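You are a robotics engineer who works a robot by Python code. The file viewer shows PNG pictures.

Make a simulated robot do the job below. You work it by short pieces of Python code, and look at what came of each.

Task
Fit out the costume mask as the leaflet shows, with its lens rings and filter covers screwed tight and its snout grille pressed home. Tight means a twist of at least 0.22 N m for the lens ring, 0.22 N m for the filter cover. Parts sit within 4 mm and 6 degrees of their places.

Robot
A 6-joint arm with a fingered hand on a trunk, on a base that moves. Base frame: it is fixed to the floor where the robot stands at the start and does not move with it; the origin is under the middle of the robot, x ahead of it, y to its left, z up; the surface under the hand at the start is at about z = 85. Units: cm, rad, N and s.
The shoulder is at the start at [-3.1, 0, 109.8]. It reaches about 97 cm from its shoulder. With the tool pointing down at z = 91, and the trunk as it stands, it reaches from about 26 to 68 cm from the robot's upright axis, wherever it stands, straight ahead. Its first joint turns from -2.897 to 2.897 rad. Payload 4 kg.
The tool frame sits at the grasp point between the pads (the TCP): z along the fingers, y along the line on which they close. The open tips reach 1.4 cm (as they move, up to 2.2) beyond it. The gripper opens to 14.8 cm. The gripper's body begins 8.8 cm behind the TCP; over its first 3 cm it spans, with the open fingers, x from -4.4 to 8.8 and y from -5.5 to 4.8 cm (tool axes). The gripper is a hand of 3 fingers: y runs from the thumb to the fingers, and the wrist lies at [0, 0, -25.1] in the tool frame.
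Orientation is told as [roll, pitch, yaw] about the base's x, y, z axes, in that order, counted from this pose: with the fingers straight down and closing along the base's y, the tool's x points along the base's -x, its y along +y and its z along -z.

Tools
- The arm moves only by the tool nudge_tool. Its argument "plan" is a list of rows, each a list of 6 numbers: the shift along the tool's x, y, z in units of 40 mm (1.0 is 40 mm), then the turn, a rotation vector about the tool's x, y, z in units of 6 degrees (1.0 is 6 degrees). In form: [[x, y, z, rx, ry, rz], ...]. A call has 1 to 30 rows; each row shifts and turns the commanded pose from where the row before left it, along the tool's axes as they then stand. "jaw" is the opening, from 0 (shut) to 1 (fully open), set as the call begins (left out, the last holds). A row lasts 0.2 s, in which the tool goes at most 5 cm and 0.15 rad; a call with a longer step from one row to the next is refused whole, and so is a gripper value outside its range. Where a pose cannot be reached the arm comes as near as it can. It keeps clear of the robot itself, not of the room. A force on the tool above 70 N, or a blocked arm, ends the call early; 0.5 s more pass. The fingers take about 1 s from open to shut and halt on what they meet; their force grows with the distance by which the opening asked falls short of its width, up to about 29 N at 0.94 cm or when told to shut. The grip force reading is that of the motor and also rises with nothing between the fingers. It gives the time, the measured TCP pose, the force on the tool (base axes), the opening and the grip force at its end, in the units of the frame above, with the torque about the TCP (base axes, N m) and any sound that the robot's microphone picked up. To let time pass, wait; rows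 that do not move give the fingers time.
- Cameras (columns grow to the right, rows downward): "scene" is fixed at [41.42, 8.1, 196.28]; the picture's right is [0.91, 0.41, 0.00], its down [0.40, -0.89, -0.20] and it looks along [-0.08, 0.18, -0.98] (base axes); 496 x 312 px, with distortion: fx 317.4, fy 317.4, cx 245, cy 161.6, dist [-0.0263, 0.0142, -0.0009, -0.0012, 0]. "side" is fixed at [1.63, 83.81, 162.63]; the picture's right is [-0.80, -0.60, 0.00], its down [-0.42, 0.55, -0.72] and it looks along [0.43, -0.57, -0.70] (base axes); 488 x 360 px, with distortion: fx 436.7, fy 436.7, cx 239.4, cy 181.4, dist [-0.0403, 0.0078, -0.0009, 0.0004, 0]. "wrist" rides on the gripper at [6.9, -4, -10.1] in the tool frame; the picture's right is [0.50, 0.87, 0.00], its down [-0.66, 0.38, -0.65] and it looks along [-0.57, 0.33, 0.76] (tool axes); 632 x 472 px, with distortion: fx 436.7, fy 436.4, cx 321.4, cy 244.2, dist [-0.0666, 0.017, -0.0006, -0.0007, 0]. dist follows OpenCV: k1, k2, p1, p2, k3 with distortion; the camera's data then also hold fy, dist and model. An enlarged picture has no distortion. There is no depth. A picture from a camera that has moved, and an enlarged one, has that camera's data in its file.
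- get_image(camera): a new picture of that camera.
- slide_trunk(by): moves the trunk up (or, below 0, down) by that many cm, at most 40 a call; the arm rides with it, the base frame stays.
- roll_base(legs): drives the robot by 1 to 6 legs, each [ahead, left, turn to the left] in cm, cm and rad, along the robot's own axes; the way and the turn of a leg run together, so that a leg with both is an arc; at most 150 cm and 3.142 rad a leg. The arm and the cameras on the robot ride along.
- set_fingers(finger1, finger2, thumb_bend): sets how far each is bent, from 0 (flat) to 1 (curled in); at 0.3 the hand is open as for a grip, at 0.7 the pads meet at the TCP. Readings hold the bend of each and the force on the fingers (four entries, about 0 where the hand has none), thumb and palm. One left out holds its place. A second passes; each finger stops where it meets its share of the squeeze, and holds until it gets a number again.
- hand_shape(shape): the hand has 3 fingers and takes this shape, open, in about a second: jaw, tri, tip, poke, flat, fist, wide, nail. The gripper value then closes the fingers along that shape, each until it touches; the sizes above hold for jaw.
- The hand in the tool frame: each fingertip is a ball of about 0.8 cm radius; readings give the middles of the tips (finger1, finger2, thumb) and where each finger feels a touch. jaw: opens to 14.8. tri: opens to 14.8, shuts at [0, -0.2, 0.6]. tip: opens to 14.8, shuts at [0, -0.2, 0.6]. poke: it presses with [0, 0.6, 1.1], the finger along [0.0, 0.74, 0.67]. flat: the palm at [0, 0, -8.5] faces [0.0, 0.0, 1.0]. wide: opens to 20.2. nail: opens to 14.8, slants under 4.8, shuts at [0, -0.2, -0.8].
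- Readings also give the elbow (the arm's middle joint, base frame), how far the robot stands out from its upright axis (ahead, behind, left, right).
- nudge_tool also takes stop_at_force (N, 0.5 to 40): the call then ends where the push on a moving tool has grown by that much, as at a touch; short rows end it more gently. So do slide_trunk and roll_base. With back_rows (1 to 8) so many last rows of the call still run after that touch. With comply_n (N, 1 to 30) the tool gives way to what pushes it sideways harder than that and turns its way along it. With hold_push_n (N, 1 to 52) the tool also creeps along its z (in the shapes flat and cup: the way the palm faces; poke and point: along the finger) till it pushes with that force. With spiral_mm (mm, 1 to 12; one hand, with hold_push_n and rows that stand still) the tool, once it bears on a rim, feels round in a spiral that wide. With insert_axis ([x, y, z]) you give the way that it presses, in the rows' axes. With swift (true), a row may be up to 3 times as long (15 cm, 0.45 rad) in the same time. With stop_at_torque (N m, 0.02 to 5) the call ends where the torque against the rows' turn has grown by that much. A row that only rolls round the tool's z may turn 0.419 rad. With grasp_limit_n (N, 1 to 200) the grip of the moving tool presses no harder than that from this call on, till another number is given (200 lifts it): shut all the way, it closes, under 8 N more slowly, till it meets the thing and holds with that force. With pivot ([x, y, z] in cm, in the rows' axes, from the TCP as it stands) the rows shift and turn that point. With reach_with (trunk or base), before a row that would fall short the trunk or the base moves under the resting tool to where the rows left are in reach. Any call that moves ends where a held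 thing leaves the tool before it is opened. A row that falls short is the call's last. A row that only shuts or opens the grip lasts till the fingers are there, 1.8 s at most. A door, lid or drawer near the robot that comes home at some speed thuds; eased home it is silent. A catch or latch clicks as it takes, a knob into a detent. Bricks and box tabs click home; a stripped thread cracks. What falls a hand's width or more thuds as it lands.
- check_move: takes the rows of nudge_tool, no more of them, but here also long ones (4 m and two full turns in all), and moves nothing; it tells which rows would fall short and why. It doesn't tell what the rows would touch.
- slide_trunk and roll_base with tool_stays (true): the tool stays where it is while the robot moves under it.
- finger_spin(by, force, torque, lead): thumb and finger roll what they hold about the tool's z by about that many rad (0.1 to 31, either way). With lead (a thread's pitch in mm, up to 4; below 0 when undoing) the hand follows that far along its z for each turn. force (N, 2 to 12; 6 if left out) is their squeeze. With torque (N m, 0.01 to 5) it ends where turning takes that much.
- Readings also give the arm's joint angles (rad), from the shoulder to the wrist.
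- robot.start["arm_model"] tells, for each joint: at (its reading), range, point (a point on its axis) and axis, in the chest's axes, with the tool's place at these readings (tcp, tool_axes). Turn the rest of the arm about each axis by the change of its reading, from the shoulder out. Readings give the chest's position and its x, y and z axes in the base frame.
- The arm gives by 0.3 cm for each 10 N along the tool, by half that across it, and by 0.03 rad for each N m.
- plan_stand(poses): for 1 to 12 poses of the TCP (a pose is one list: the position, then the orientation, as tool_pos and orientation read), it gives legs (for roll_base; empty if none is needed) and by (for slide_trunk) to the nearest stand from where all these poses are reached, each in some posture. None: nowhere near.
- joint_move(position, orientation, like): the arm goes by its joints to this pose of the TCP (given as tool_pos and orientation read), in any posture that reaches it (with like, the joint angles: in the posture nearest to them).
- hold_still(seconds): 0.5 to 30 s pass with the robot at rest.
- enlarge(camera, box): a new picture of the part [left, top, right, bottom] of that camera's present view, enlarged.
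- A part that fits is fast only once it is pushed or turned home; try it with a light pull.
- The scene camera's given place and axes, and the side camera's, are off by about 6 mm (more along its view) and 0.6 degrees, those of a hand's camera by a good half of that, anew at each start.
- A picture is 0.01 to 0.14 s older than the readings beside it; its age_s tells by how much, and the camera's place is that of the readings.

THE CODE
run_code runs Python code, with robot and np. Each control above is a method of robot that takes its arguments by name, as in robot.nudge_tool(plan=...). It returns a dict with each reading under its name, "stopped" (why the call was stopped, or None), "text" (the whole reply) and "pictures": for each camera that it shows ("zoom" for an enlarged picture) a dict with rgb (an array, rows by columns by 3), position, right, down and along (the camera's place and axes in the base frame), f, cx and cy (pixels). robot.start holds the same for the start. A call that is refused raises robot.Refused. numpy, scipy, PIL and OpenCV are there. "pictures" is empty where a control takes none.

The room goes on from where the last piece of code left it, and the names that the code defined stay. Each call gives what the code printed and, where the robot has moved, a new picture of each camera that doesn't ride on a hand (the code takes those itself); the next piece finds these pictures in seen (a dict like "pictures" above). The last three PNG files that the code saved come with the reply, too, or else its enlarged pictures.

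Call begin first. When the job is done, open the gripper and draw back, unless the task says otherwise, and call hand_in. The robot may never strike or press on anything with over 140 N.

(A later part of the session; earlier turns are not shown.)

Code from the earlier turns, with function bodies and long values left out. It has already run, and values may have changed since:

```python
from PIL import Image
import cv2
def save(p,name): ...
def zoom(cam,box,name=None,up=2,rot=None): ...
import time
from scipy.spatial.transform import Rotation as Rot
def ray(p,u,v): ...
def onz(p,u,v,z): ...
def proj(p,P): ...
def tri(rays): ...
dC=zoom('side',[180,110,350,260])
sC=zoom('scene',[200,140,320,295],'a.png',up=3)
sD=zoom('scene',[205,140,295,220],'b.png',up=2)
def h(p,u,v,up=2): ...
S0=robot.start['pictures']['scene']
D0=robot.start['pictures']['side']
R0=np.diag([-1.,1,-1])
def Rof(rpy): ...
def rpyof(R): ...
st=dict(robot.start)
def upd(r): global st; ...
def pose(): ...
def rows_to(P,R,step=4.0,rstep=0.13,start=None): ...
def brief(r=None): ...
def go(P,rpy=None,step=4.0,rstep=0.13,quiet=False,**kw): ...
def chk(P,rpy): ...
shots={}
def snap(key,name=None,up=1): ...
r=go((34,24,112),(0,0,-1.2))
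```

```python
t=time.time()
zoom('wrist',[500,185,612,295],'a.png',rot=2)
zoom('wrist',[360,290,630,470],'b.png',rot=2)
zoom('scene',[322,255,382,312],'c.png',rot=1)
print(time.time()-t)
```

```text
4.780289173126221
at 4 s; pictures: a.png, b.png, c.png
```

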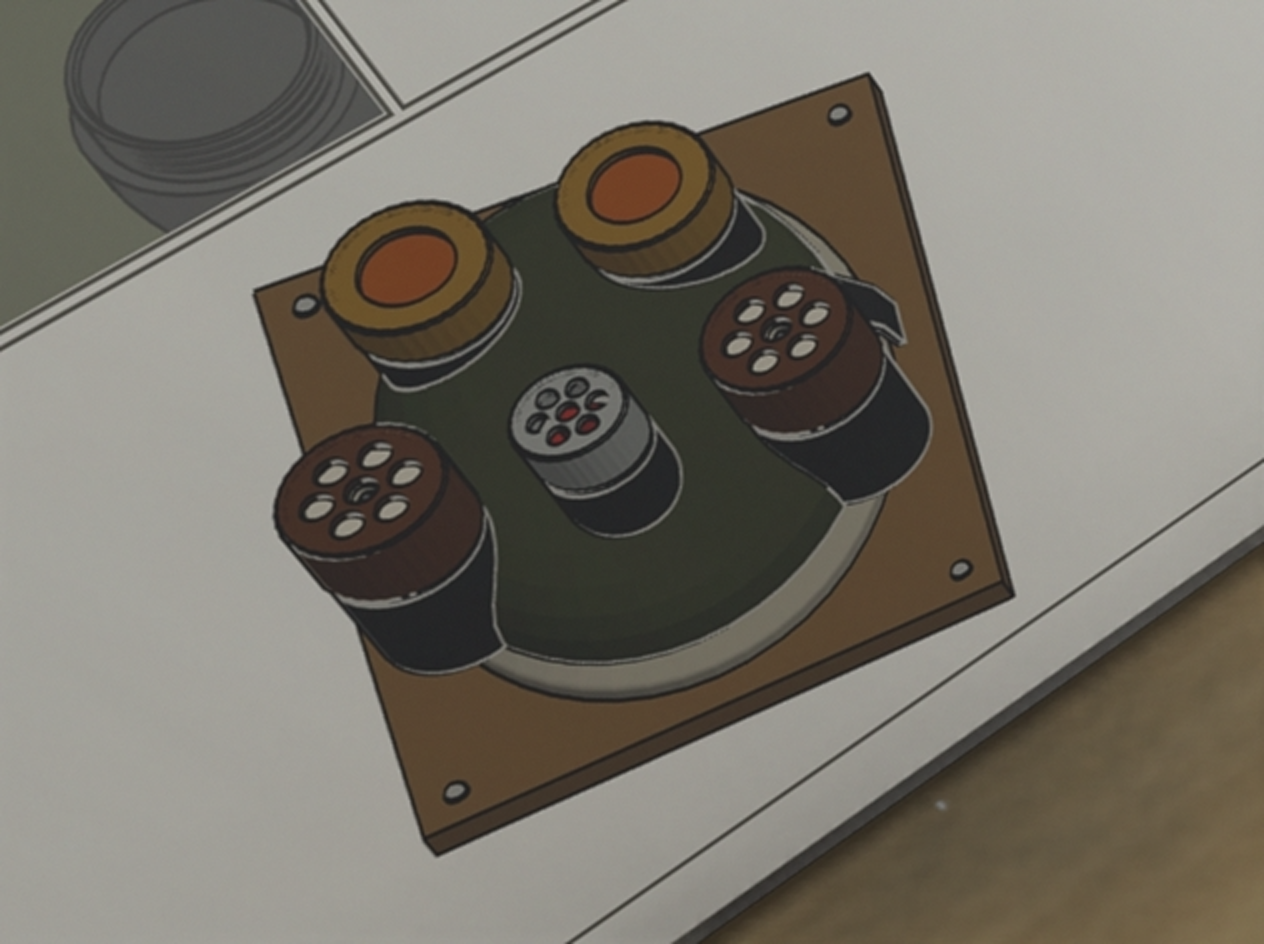

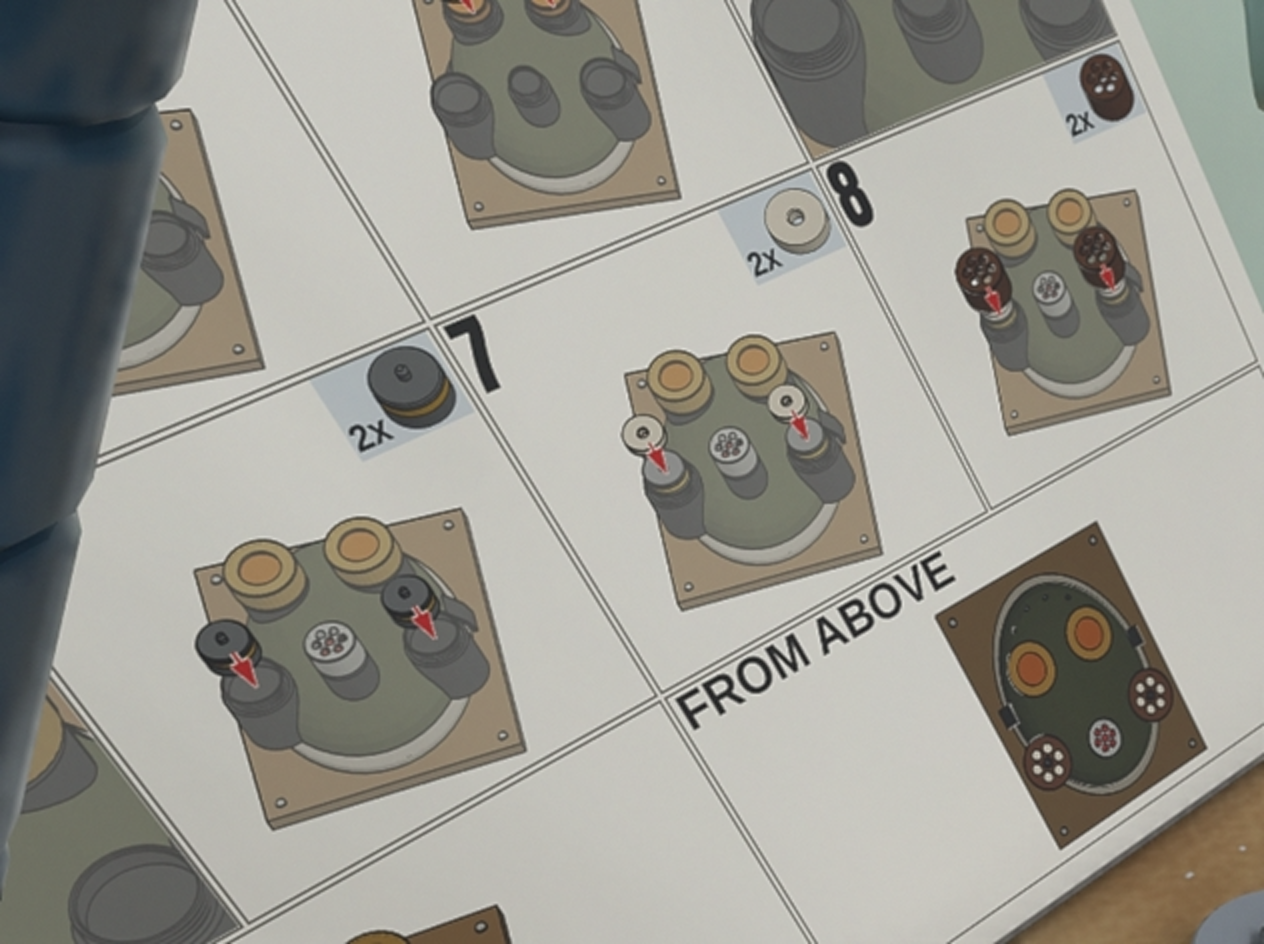

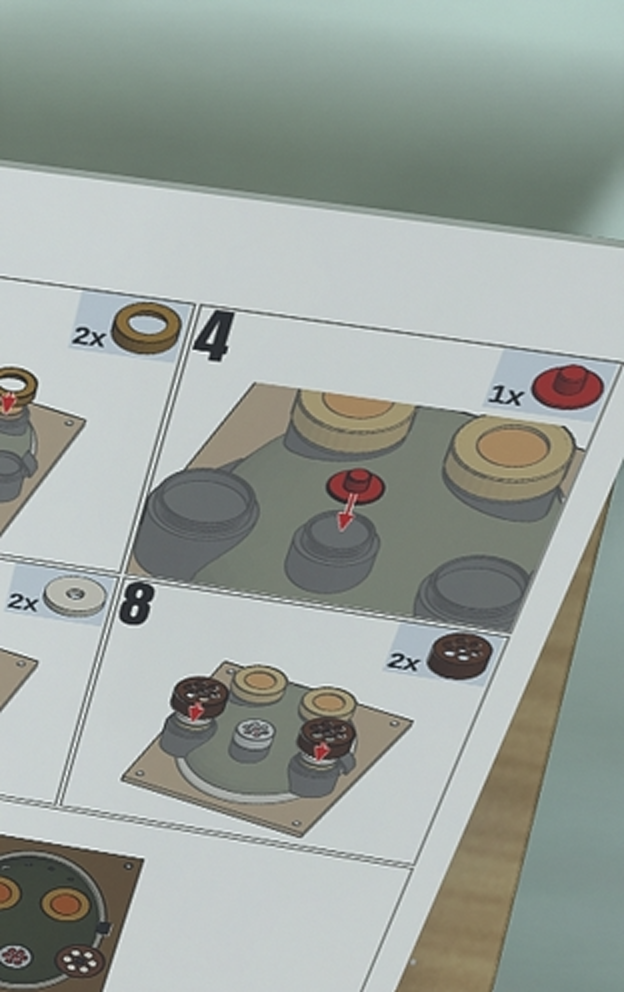

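```python
def gos(P,rpy,key):
    go(P,rpy,quiet=True); upd(robot.hold_still(seconds=0.5)); brief(); return snap(key)
gos((37,30,110),(0,0,-1.6),'m2')
gos((44,27,110),(0,0,-2.7),'m3')
gos((46,19,110),(0,0,-3.7),'m4')
gos((41,25,104),(0,0,-2.4),'m5')
gos((32,24,104),(0,0,-1.0),'m6')
gos((29,17,108),(0,0,0.0),'m7')
gos((37,12,108),(0,0,1.1),'m8')
gos((42,15,106),(0,0,1.7),'m9')
def sheet(keys,name,cols=2):
    ims=[np.asarray(shots[k]['rgb']).astype(np.uint8) for k in keys]
    while len(ims)%cols: ims.append(np.zeros_like(ims[0]))
    Image.fromarray(np.vstack([np.hstack(ims[i:i+cols]) for i in range(0,len(ims),cols)])).save(name)
sheet(['m2','m3','m4','m5'],'a.png'); sheet(['m6','m7','m8','m9'],'b.png')
```

```text
t 6.1 pos [37.04, 30.1, 110.01] ori [0.002, 0.005, -1.599] F [0.2, 0.1, -0.8] M [0.02, 0.01, 0.0] w 14.77 grip 0.0 stop None
t 8.9 pos [43.77, 26.85, 110.16] ori [0.0, -0.003, -2.697] F [0.9, 0.4, -0.2] M [-0.01, -0.01, -0.01] w 14.77 grip 0.1 stop None
t 11.4 pos [46.05, 18.99, 109.94] ori [-0.001, -0.002, 2.584] F [-0.2, 0.7, -0.1] M [0.01, -0.01, 0.03] w 14.77 grip 0.0 stop None
t 14.3 pos [41.03, 25.04, 103.85] ori [0.002, -0.001, -2.403] F [-0.4, 0.0, -0.2] M [0.03, -0.02, -0.03] w 14.77 grip 0.0 stop None
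t 17.3 pos [32.14, 24.0, 103.98] ori [0.006, -0.003, -0.998] F [-0.2, 0.5, 0.7] M [0.02, 0.0, -0.02] w 14.77 grip 0.0 stop None
t 19.8 pos [28.91, 16.99, 108.14] ori [0.002, -0.001, -0.003] F [-0.1, -0.6, -0.1] M [-0.03, 0.02, 0.0] w 14.77 grip 0.0 stop None
t 22.5 pos [36.97, 12.04, 107.93] ori [0.007, 0.008, 1.097] F [-0.9, 1.0, 0.0] M [0.01, 0.02, 0.0] w 14.77 grip 0.0 stop None
t 24.4 pos [41.88, 15.08, 105.82] ori [-0.008, -0.002, 1.705] F [0.1, 0.0, -0.4] M [0.03, -0.01, 0.01] w 14.77 grip 0.0 stop None
at 24 s; pictures: scene, side, a.png, b.png
```

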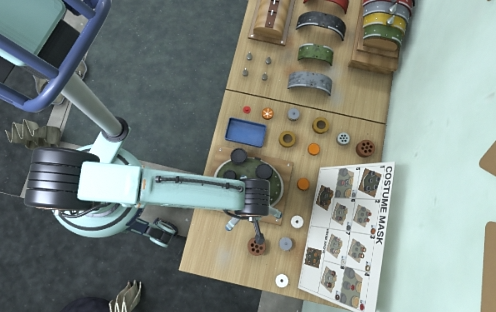

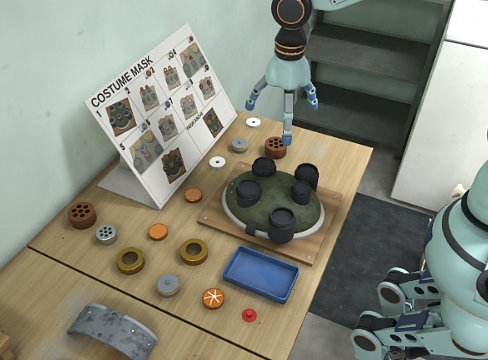

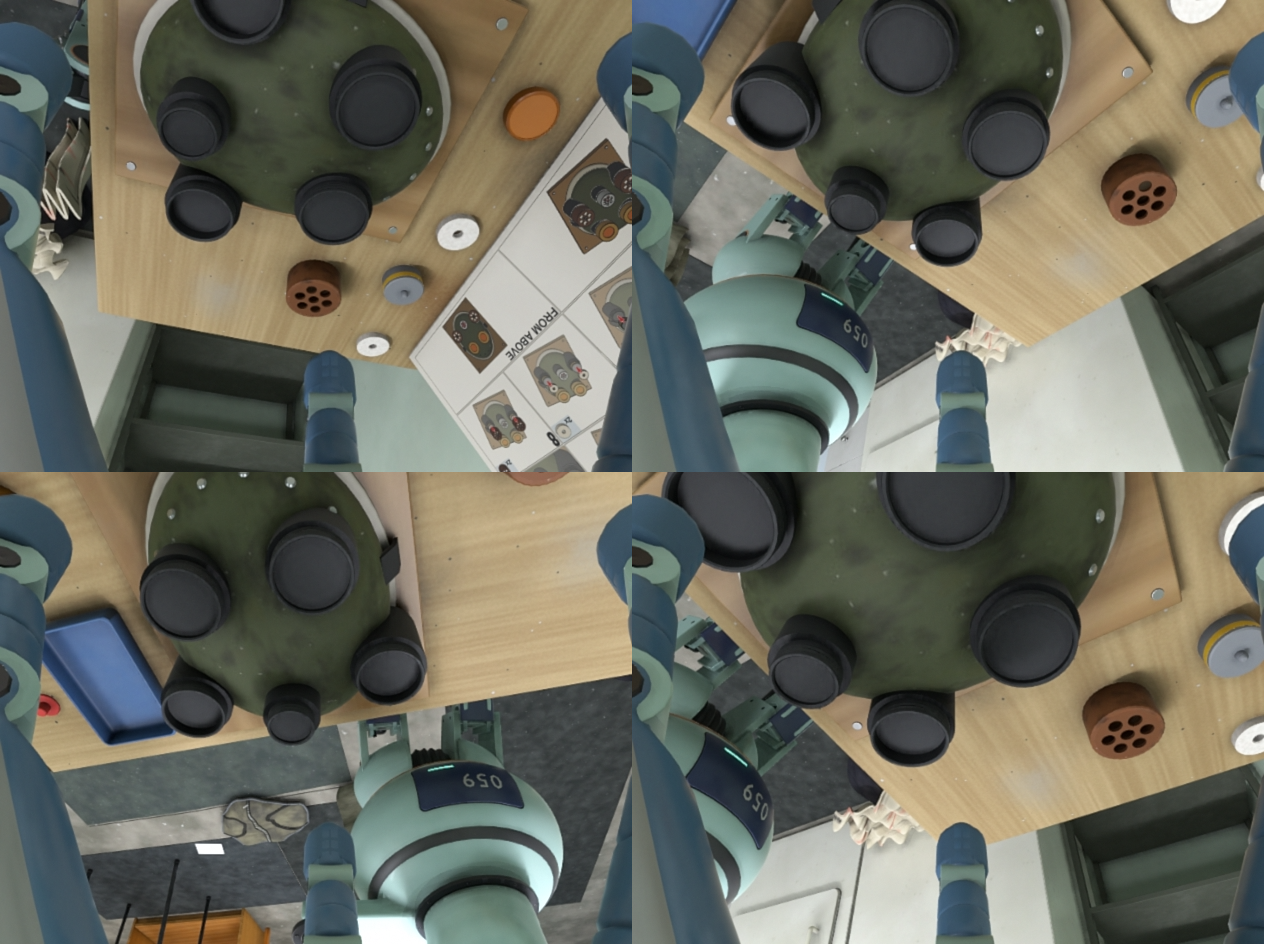

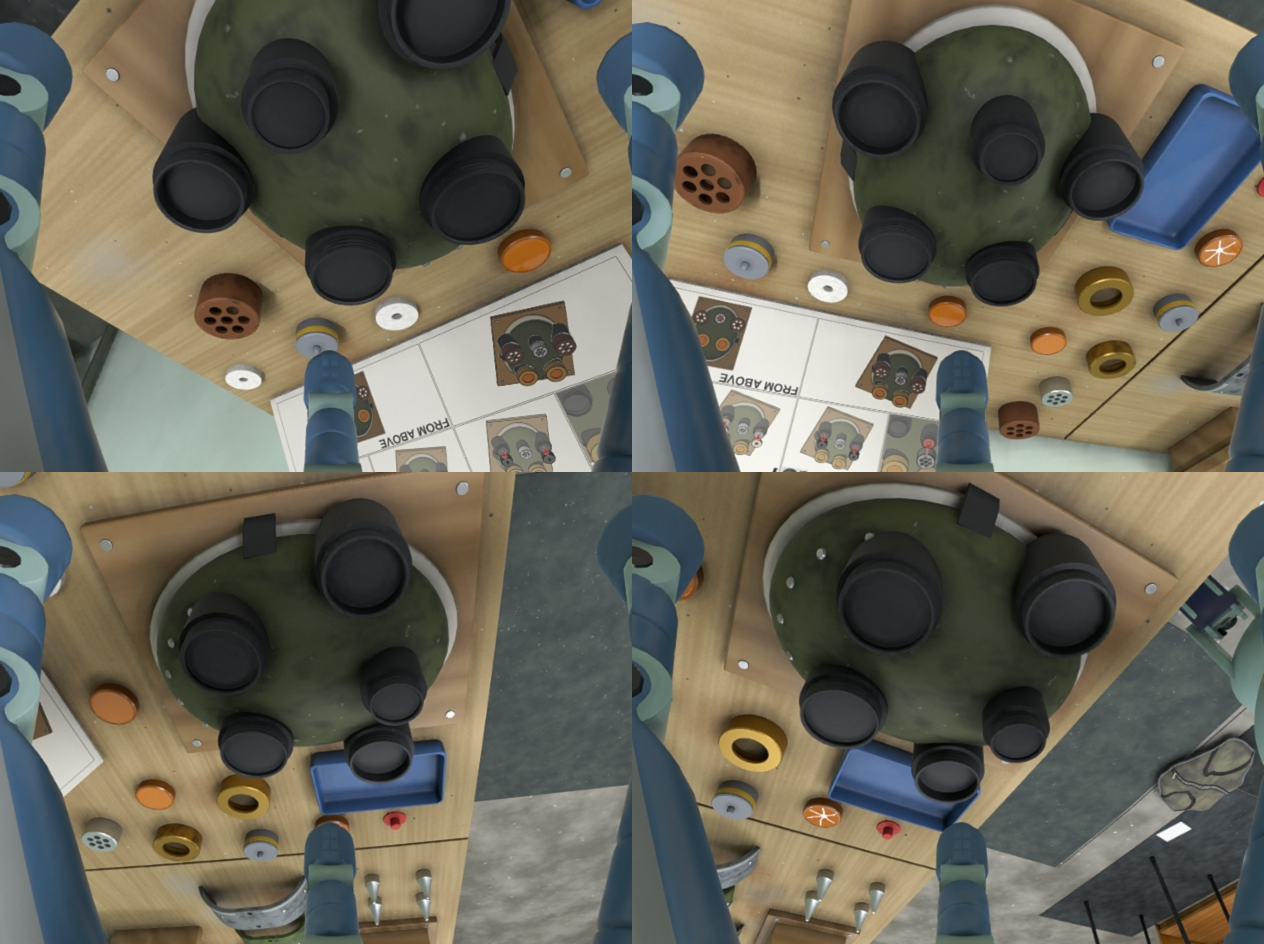

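```python
from scipy.optimize import least_squares
obs={}
def add(k,d,off=(0,0),up=1):
    for n,(u,v) in d.items(): obs[(k,n)]=np.array([(u-off[0]+.5)/up-.5,(v-off[1]+.5)/up-.5])
add('m0',dict(sBR=(420,370),sBL=(797,475),pad1=(421,471),coverR=(192,232),cracked=(1204,394),grille=(873,717),coverL=(795,788)),up=2)
add('m1',dict(sFR=(292,106),sBL=(1094,130),sBR=(747,432),pad1=(850,478),pad2=(599,650),coverR=(545,519)),up=2)
add('m2',dict(sFR=(130,166),sBL=(502,23),sBR=(392,231),pad1=(458,234),pad2=(372,346),coverR=(313,299)))
add('m3',dict(sBR=(1128,72),coverR=(1143,200)),(632,0))
add('m5',dict(sBR=(1158,594),sFR=(856,726),coverR=(1126,734)),(632,472))
add('m6',dict(sFR=(112,75),sBL=(565,172),pad1=(396,316),pad2=(243,379),coverR=(226,319)))
add('m7',dict(sFL=(1158,61),sBR=(825,244),pad1=(827,288),coverR=(706,185),cracked=(1220,249),grille=(1057,397)),(632,0))
add('m8',dict(sFR=(462,488),sBR=(106,545),sBL=(196,743),sFL=(450,714),grille=(99,841)),(0,472))
add('m9',dict(sFR=(1151,588),sBL=(742,664),cracked=(822,815)),(632,472))
for k,p in shots.items():
    C=np.stack([p['right'],p['down'],p['along']],1)
    print(k,p['R'].T@(p['position']-p['tcp']),(p['R'].T@C).ravel())
# crops to check the picks
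tiles=[]
for (k,n),uv in obs.items():
    im=np.asarray(shots[k]['rgb']).astype(np.uint8); s=6
    M=np.array([[s,0,72-s*uv[0]],[0,s,72-s*uv[1]]]); c=cv2.warpAffine(im,M,(144,144),flags=cv2.INTER_CUBIC)
    cv2.drawMarker(c,(72,72),(255,0,0),cv2.MARKER_CROSS,10,1); cv2.putText(c,k+n,(2,12),0,0.45,(0,0,255),1); tiles.append(c)
def grid(tiles,cols,name):
    tiles=list(tiles)
    while len(tiles)%cols: tiles.append(np.zeros_like(tiles[0]))
    Image.fromarray(np.vstack([np.hstack(tiles[i:i+cols]) for i in range(0,len(tiles),cols)])).save(name)
grid(tiles,9,'a.png')
```

```text
m0 [  6.746  -3.807 -10.065] [ 0.5   -0.655 -0.567  0.866  0.379  0.327  0.001 -0.654  0.757]
m1 [ 6.978 -4.08  -9.968] [ 0.501 -0.655 -0.566  0.865  0.38   0.327  0.001 -0.654  0.757]
m2 [  6.757  -4.101 -10.085] [ 0.502 -0.654 -0.566  0.865  0.379  0.329 -0.    -0.655  0.756]
m3 [ 6.889 -3.826 -9.901] [ 0.501 -0.656 -0.565  0.866  0.379  0.327 -0.001 -0.653  0.757]
m4 [ 6.806 -4.031 -9.96 ] [ 0.502 -0.653 -0.567  0.865  0.38   0.328  0.001 -0.655  0.756]
m5 [  6.925  -3.957 -10.055] [ 0.502 -0.653 -0.567  0.865  0.38   0.327  0.002 -0.655  0.756]
m6 [ 6.839 -4.114 -9.915] [ 0.5   -0.657 -0.565  0.866  0.379  0.327 -0.001 -0.652  0.758]
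m7 [ 6.949 -3.851 -9.895] [ 0.501 -0.656 -0.565  0.865  0.378  0.329 -0.003 -0.653  0.757]
m8 [ 6.882 -3.913 -9.943] [ 0.5   -0.655 -0.566  0.866  0.38   0.325  0.002 -0.653  0.757]
m9 [  6.906  -3.999 -10.072] [ 0.501 -0.656 -0.565  0.865  0.38   0.327  0.    -0.653  0.758]
at 24 s; pictures: a.png
```

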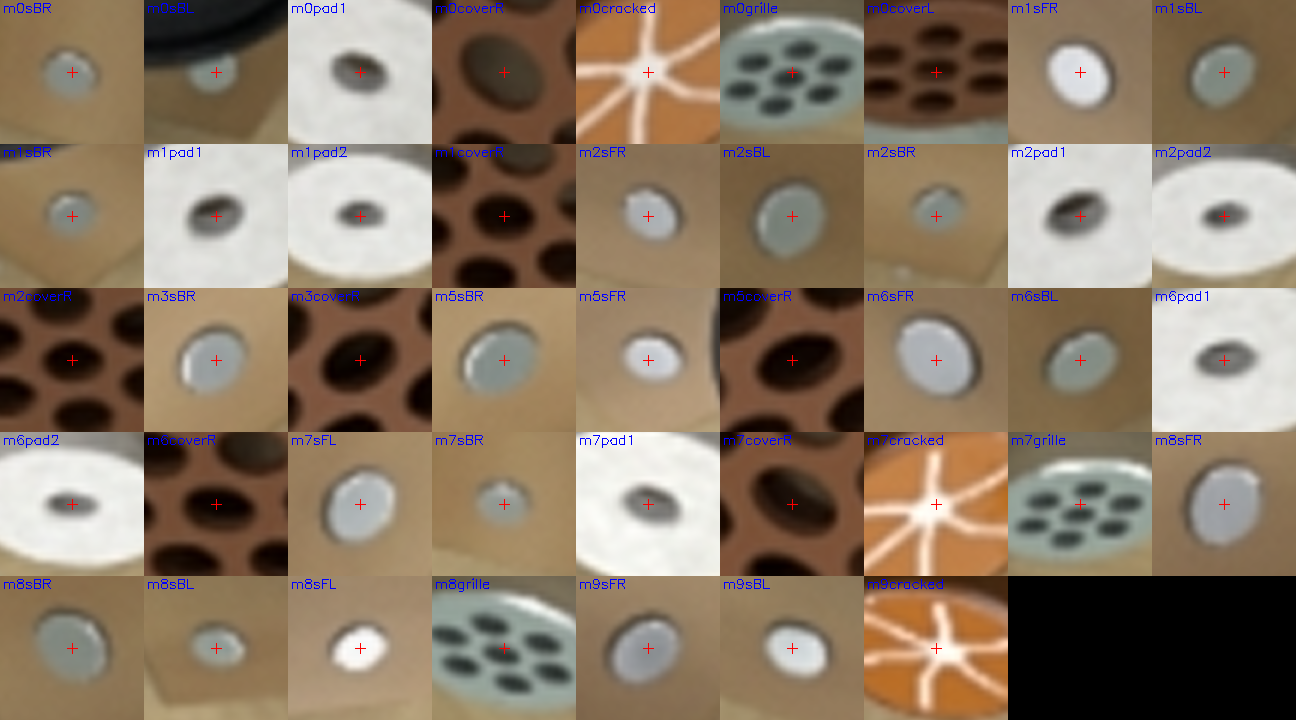

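```python
obs.pop(('m0','sBL'),None); obs.pop(('m0','coverL'),None)
def Cof(p): return np.stack([p['right'],p['down'],p['along']],1)
def orth(M):
    U,_,V=np.linalg.svd(M); return U@V
camT=np.mean([p['R'].T@(p['position']-p['tcp']) for p in shots.values()],0)
camR=orth(np.mean([p['R'].T@Cof(p) for p in shots.values()],0)); print(camT,camR)
def withpose(p,o,C):
    q=dict(p); q['position']=o; q['right'],q['down'],q['along']=C[:,0],C[:,1],C[:,2]; return q
names=sorted({n for k,n in obs})
def camfrom(p,x,mode):
    if mode==0: o,C=np.array(p['position']),orth(Cof(p))
    else: o,C=p['tcp']+p['R']@camT,p['R']@camR
    return withpose(p,o+C@x[:3],C@Rot.from_rotvec(x[3:6]).as_matrix())
P0={n:tri([ray(shots[k],*uv) for (k,m),uv in obs.items() if m==n])[0] for n in names}
for mode in (0,1):
    def res(x):
        cams={k:camfrom(p,x,mode) for k,p in shots.items()}
        P=dict(zip(names,x[6:].reshape(-1,3)))
        return np.concatenate([proj(cams[k],P[n])[0]-uv for (k,n),uv in obs.items()]+[x[:3]/0.8,x[3:6]/0.01])
    s=least_squares(res,np.r_[np.zeros(6),np.concatenate([P0[n] for n in names])])
    print(mode,'rms',np.sqrt(np.mean(s.fun[:-6]**2)),s.x[:3],np.degrees(s.x[3:6]))
    cov=np.linalg.inv(s.jac.T@s.jac)*np.mean(s.fun[:-6]**2); print(' sd',np.sqrt(np.diag(cov))[:6])
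    for n,P in zip(names,s.x[6:].reshape(-1,3)): print('  ',n,P)
    if mode==0: s0=s
```

```text
[ 6.868 -3.968 -9.986] [[ 0.501 -0.655 -0.566]
 [ 0.865  0.379  0.327]
 [ 0.    -0.654  0.757]]
0 rms 0.678636830101304 [-0.149  0.242  0.14 ] [-0.447 -0.332  0.286]
 sd [0.091 0.356 0.401 0.002 0.003 0.003]
   coverR [48.983  5.188 88.753]
   cracked [34.048 50.656 86.43 ]
   grille [63.479 53.082 87.289]
   pad1 [58.682 18.259 86.312]
   pad2 [61.235 -1.956 86.259]
   sBL [48.533 35.575 86.684]
   sBR [52.26  15.91  86.824]
   sFL [23.946 30.936 86.712]
   sFR [27.647 11.177 86.782]
1 rms 0.7148832488901885 [-0.493  0.461 -0.091] [-0.622  0.355 -0.217]
 sd [0.094 0.373 0.421 0.002 0.003 0.004]
   coverR [49.138  5.373 89.328]
   cracked [33.658 50.2   87.16 ]
   grille [62.452 52.628 88.348]
   pad1 [58.891 18.488 86.738]
   pad2 [61.532 -1.437 86.955]
   sBL [48.293 35.628 87.37 ]
   sBR [52.201 16.121 87.433]
   sFL [24.025 30.299 87.791]
   sFR [27.941 11.162 87.43 ]
at 24 s; pictures: none, as the robot has not moved
```

```python
TIPS=np.array([[7.1,4.1,.6],[-7.1,4.1,.6],[0,-8.2,.6]])
def viewpose(T,dist,yaw,lean,side=0):
    # lean>0: camera looks steeper (about its right axis); side: roll about its level heading
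    R=Rof((0,0,yaw)); C=R@camR
    hd=np.cross([0,0,1.],C[:,0])
    Q=Rot.from_rotvec(hd*side).as_matrix()@Rot.from_rotvec(C[:,0]*lean).as_matrix()
    R=Q@R; C=Q@C
    o=np.array(T)-C[:,2]*dist
    return o-R@camT,R,C[:,2]
V=[((38,22,92),30,0.6,0.55,0),((38,22,92),30,-0.5,0.55,0),((38,22,92),30,-1.6,0.55,0),((38,22,92),30,-2.8,0.5,0),((38,22,92),32,-2.0,0.2,0.4),((38,22,92),32,-1.0,0.2,-0.4),((38,22,92),33,-0.3,-0.15,0.3)]
for v in V:
    P,R,al=viewpose(*v); print(P,rpyof(R),al,(P+TIPS@R.T)[:,2].min(), P+R@[0,0,-25]); print(chk(P,R).split('\n')[0])
```

```text
[ 36.572  19.015 108.946] [-0.298  0.469  0.528] [ 0.07   0.146 -0.987] 104.149414887354 [ 42.211  30.803 130.259]
every row is in reach
[ 34.692  21.919 108.946] [-0.298  0.469 -0.572] [ 0.162  0.004 -0.987] 104.149414887354 [ 47.755  22.24  130.259]
every row is in reach
[ 36.427  24.911 108.946] [-0.298  0.469 -1.672] [ 0.077 -0.142 -0.987] 104.149414887354 [ 42.639  13.415 130.259]
would fall short: row 1, 2, 3, 4, 5, 6, 7, 8, 9, 10 (row 1: joint 6 at its end (1 is at the shoulder); short by 0.4 cm and 0.157 rad; another posture of the arm reaches the last pose; with reach_with the robot looks for a place from which the rows are in reach)
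[ 40.689  25.163 108.76 ] [-0.267  0.428 -2.858] [-0.137 -0.16  -0.978] 104.30251472962402 [ 32.926  16.032 130.699]
would fall short: row 1, 2, 3, 4, 5, 6, 7 (row 1: joint 6 at its end (1 is at the shoulder); short by 0.2 cm and 0.07 rad; another posture of the arm reaches the last pose; with reach_with the robot looks for a place from which the rows are in reach)
[ 43.463  32.468 107.223] [-0.443 -0.037 -2.032] [-0.291 -0.52  -0.803] 104.66266270711907 [ 53.434  28.434 129.79 ]
would fall short: row 1, 2, 3, 4, 5, 6, 7, 8, 9 (row 1: joint 6 at its end (1 is at the shoulder); short by 0.9 cm and 0.157 rad; another posture of the arm reaches the last pose; with reach_with the robot looks for a place from which the rows are in reach)
[ 26.252  20.808 107.223] [ 0.265  0.361 -0.911] [ 0.591  0.077 -0.803] 104.6692778242966 [ 26.302  10.051 129.79 ]
every row is in reach
[ 21.828  22.178 104.211] [-0.193 -0.275 -0.251] [ 0.783 -0.018 -0.621] 100.96019682821803 [ 16.558  28.467 127.826]
every row is in reach
at 24 s; pictures: scene, side
```

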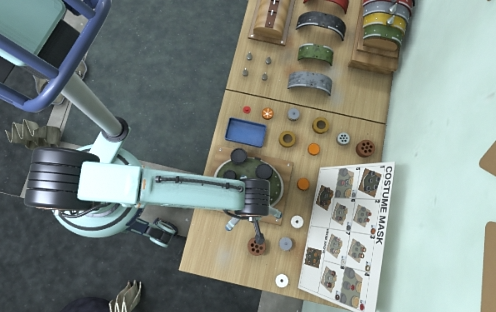

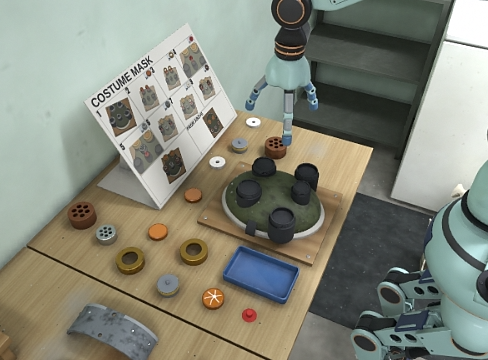

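```python
SK=dict(eyeL=np.array([41.3,28.2,95.]),eyeR=np.array([42.9,20.0,95.2]),snout=np.array([31.8,22,96.]),cheekL=np.array([31.4,29.9,93.8]),cheekR=np.array([34.5,14.4,94.]))
zs={}
def zoomat(cam_p,P,rad,cam='wrist'):
    uv=proj(cam_p,P)[0]; d=(np.array(P)-cam_p['position'])@cam_p['along']; r=rad*cam_p['f']/d
    H,W=cam_p['rgb'].shape[:2]
    if not(r*0.5<uv[0]<W-r*0.5 and r*0.5<uv[1]<H-r*0.5): return None
    box=[max(0,uv[0]-r),max(0,uv[1]-r),min(W,uv[0]+r),min(H,uv[1]+r)]
    p=dict(robot.enlarge(camera=cam,box=[int(round(b)) for b in box])['pictures']['zoom']); p['tcp'],p['R']=pose(); return p
for i,v in enumerate(V[:6]):
    P,R,al=viewpose(*v); c=chk(P,R)
    if not c.startswith('every'): print(i,c); continue
    p=gos(P,R,'t%d'%i)
    for n,Q in SK.items():
        z=zoomat(p,Q,3.8)
        if z is not None: zs[('t%d'%i,n)]=z
sheet(['t0','t1','t2','t3'],'a.png'); sheet(['t4','t5'],'b.png')
print(len(zs)); z=zs[('t0','eyeL')]; print(z['position'],shots['t0']['position'],z['along'],shots['t0']['along'],z['f'])
```

```text
t 27.4 pos [36.74, 18.96, 109.17] ori [-0.297, 0.472, 0.524] F [-0.7, -0.1, 0.5] M [-0.06, -0.04, -0.03] w 14.77 grip 0.0 stop None
t 30.0 pos [34.52, 21.87, 108.8] ori [-0.303, 0.468, -0.573] F [-0.3, 0.4, -0.7] M [-0.03, -0.01, -0.02] w 14.77 grip 0.1 stop None
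t 32.7 pos [36.48, 25.02, 108.91] ori [-0.298, 0.474, -1.671] F [-0.4, -0.7, 0.0] M [-0.02, 0.0, 0.0] w 14.77 grip 0.1 stop None
t 35.6 pos [40.75, 25.18, 108.88] ori [-0.264, 0.432, -2.853] F [0.5, -0.4, -0.5] M [0.0, 0.01, 0.0] w 14.77 grip 0.0 stop None
t 38.1 pos [43.35, 32.36, 107.15] ori [-0.448, -0.037, -2.033] F [0.4, -0.4, 0.2] M [-0.01, -0.01, -0.01] w 14.77 grip 0.0 stop None
t 41.0 pos [26.24, 20.71, 107.19] ori [0.265, 0.361, -0.912] F [0.2, -0.4, -0.6] M [-0.03, -0.03, -0.02] w 14.77 grip 0.2 stop None
30
[ 36.04  17.52 121.68] [ 36.04  17.52 121.68] [ 0.065  0.144 -0.988] [ 0.065  0.144 -0.988] 1729.9
at 41 s; pictures: scene, side, a.png, b.png
```

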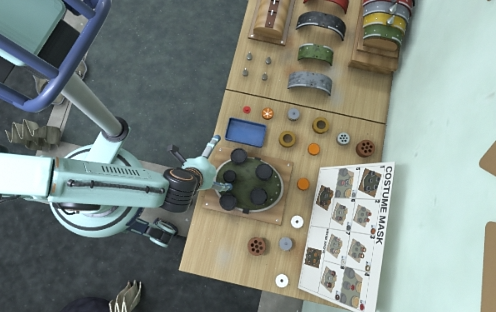

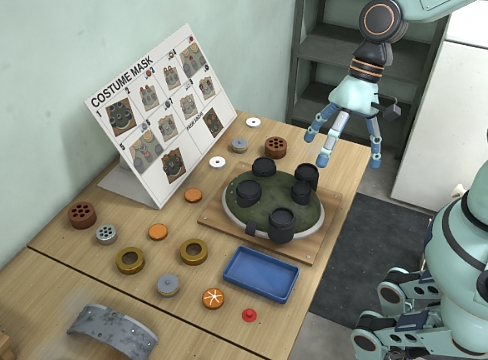

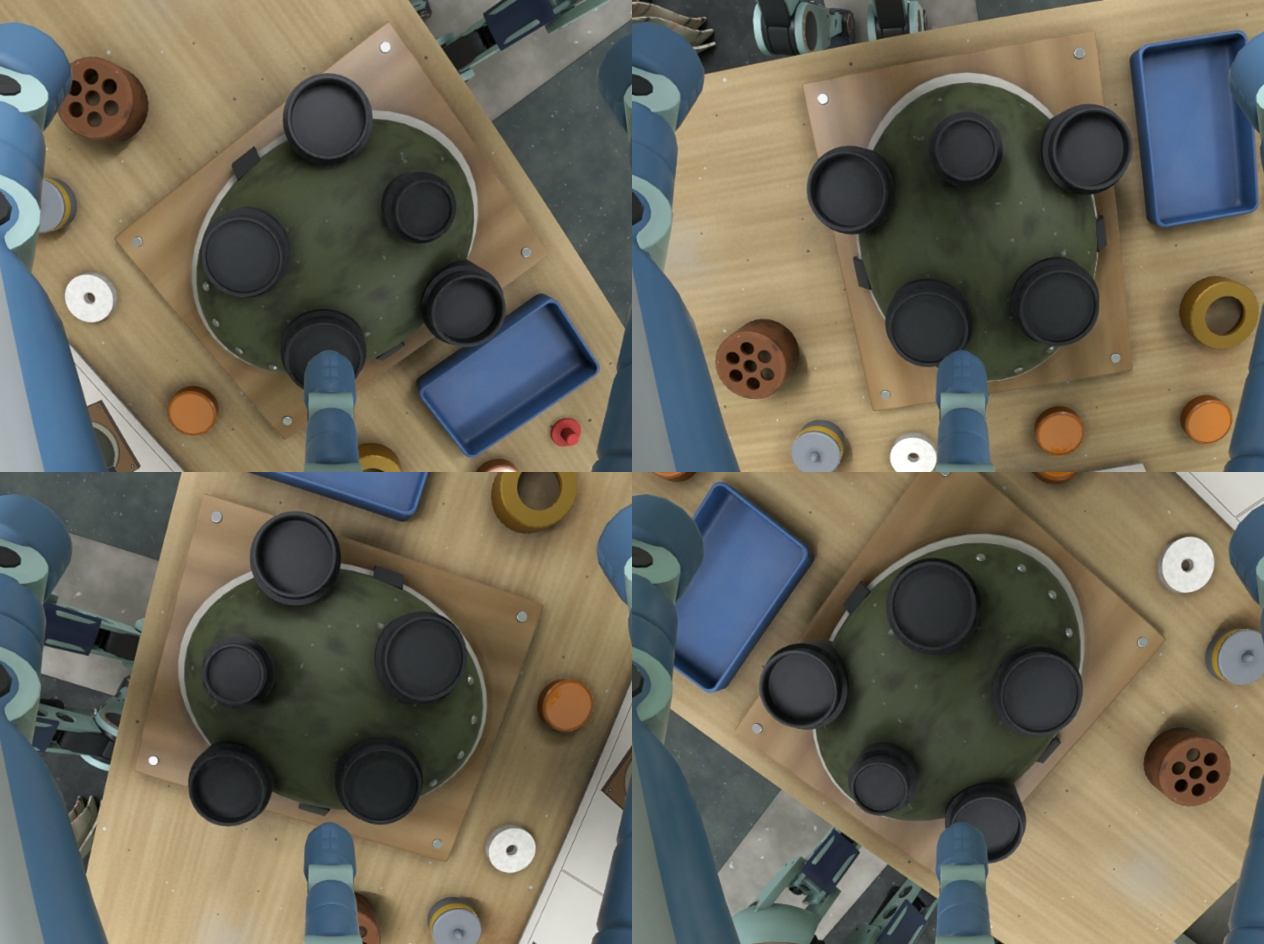

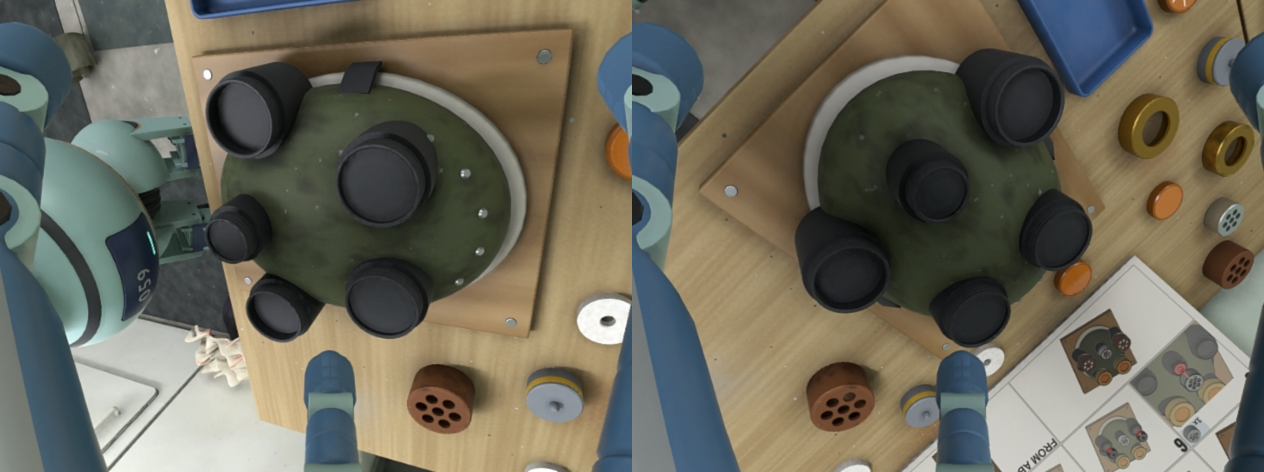

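```python
add('t0',dict(sFR=(385,47),sFL=(526,252),sBR=(138,242),sBL=(287,421),pad1=(89,298),coverR=(93,99)))
add('t1',dict(sFR=(823,99),sFL=(1079,53),sBR=(885,394),sBL=(1115,358),pad1=(912,457),coverR=(750,366)),(632,0))
add('t2',dict(sFR=(153,761),sFL=(216,517),sBR=(437,844),sBL=(522,617),pad1=(511,849)),(0,472))
add('t3',dict(sFL=(757,728),sBR=(1142,642),pad1=(1186,565),coverR=(1195,772)),(632,472))
add('t4',dict(sFL=(207,75),sBL=(544,56),sBR=(511,322),pad1=(607,321),coverR=(437,411),sFR=(247,281)))
add('t5',dict(sFR=(730,191),coverR=(840,409),grille=(1231,219),coverL=(1236,269)),(632,0))
obs.pop(('t5','coverL'))
names=sorted({n for k,n in obs}); keys=list(shots)
def basecam(p,w=0.5):
    o=w*np.array(p['position'])+(1-w)*(p['tcp']+p['R']@camT)
    C=orth(w*Cof(p)+(1-w)*p['R']@camR); return o,C
def camx(p,x,d=np.zeros(6),w=0.5):
    o,C=basecam(p,w); return withpose(p,o+C@x[:3]+d[:3],Rot.from_rotvec(d[3:]).as_matrix()@C@Rot.from_rotvec(x[3:6]).as_matrix())
nP=len(names)*3
for w in (0,0.5,1.0):
    def res(x):
        D=x[6+nP:].reshape(-1,6)
        cams={k:camx(shots[k],x,D[i],w) for i,k in enumerate(keys)}
        P=dict(zip(names,x[6:6+nP].reshape(-1,3)))
        return np.concatenate([(proj(cams[k],P[n])[0]-uv)/0.4 for (k,n),uv in obs.items()]+[x[:3]/0.4,x[3:6]/0.006,(D/[.06,.06,.06,.001,.001,.001]).ravel()])
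    s=least_squares(res,np.r_[np.zeros(6),np.concatenate([P0[n] for n in names]),np.zeros(6*len(keys))],x_scale='jac')
    D=s.x[6+nP:].reshape(-1,6)
    print(w,'cost',s.cost,'px rms',0.4*np.sqrt(np.mean(s.fun[:2*len(obs)]**2)),s.x[:3],np.degrees(s.x[3:6]),D.std(0)*[1,1,1,1000,1000,1000])
    cov=np.linalg.inv(s.jac.T@s.jac); print(' sd',np.sqrt(np.diag(cov))[:6])
    for n,P in zip(names,s.x[6:6+nP].reshape(-1,3)): print('  ',n,P)
    globals()['sol%d'%int(w*10)]=s
def gam(im,g=0.55): return (255*(np.asarray(im)/255.)**g).astype(np.uint8)
grid([gam(zs[(k,'eyeL')]['rgb']) for k in ['t1','t2','t4','t5']],2,'a.png')
grid([gam(zs[(k,'cheekR')]['rgb']) for k in ['t0','t1','t4','t5']],2,'b.png')
grid([gam(zs[(k,'snout')]['rgb']) for k in ['t0','t1','t4','t5']],2,'c.png')
```

```text
0 cost 74.07030179251238 px rms 0.33612703322407295 [-0.337 -0.066  0.533] [-0.305  0.079 -0.053] [0.056 0.037 0.035 0.593 0.545 0.743]
 sd [0.048 0.053 0.13  0.001 0.001 0.002]
   coverR [49.23   5.129 87.993]
   cracked [33.767 50.802 85.655]
   grille [63.263 53.413 86.599]
   pad1 [58.894 18.405 85.525]
   pad2 [61.477 -1.664 85.652]
   sBL [48.477 35.728 86.101]
   sBR [52.369 16.006 86.137]
   sFL [23.837 30.773 86.164]
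   sFR [27.777 11.117 86.191]
0.5 cost 68.72418584650525 px rms 0.3391171886778246 [-0.327 -0.099  0.554] [-0.291  0.055 -0.052] [0.042 0.04  0.03  0.389 0.3   0.751]
 sd [0.048 0.053 0.131 0.001 0.001 0.002]
   coverR [49.229  5.098 87.903]
   cracked [33.765 50.816 85.583]
   grille [63.258 53.379 86.546]
   pad1 [58.903 18.39  85.434]
   pad2 [61.544 -1.763 85.505]
   sBL [48.479 35.74  86.006]
   sBR [52.372 15.991 86.05 ]
   sFL [23.808 30.78  86.083]
   sFR [27.744 11.099 86.118]
1.0 cost 82.66648512673234 px rms 0.3520943535814627 [-0.316 -0.131  0.569] [-0.277  0.032 -0.051] [0.05  0.059 0.043 0.395 0.447 0.837]
 sd [0.048 0.053 0.131 0.001 0.001 0.002]
   coverR [49.23   5.063 87.811]
   cracked [33.762 50.837 85.509]
   grille [63.258 53.352 86.49 ]
   pad1 [58.918 18.374 85.34 ]
   pad2 [61.616 -1.868 85.354]
   sBL [48.483 35.755 85.909]
   sBR [52.378 15.974 85.959]
   sFL [23.776 30.788 86.   ]
   sFR [27.709 11.078 86.043]
at 41 s; pictures: a.png, b.png, c.png
```

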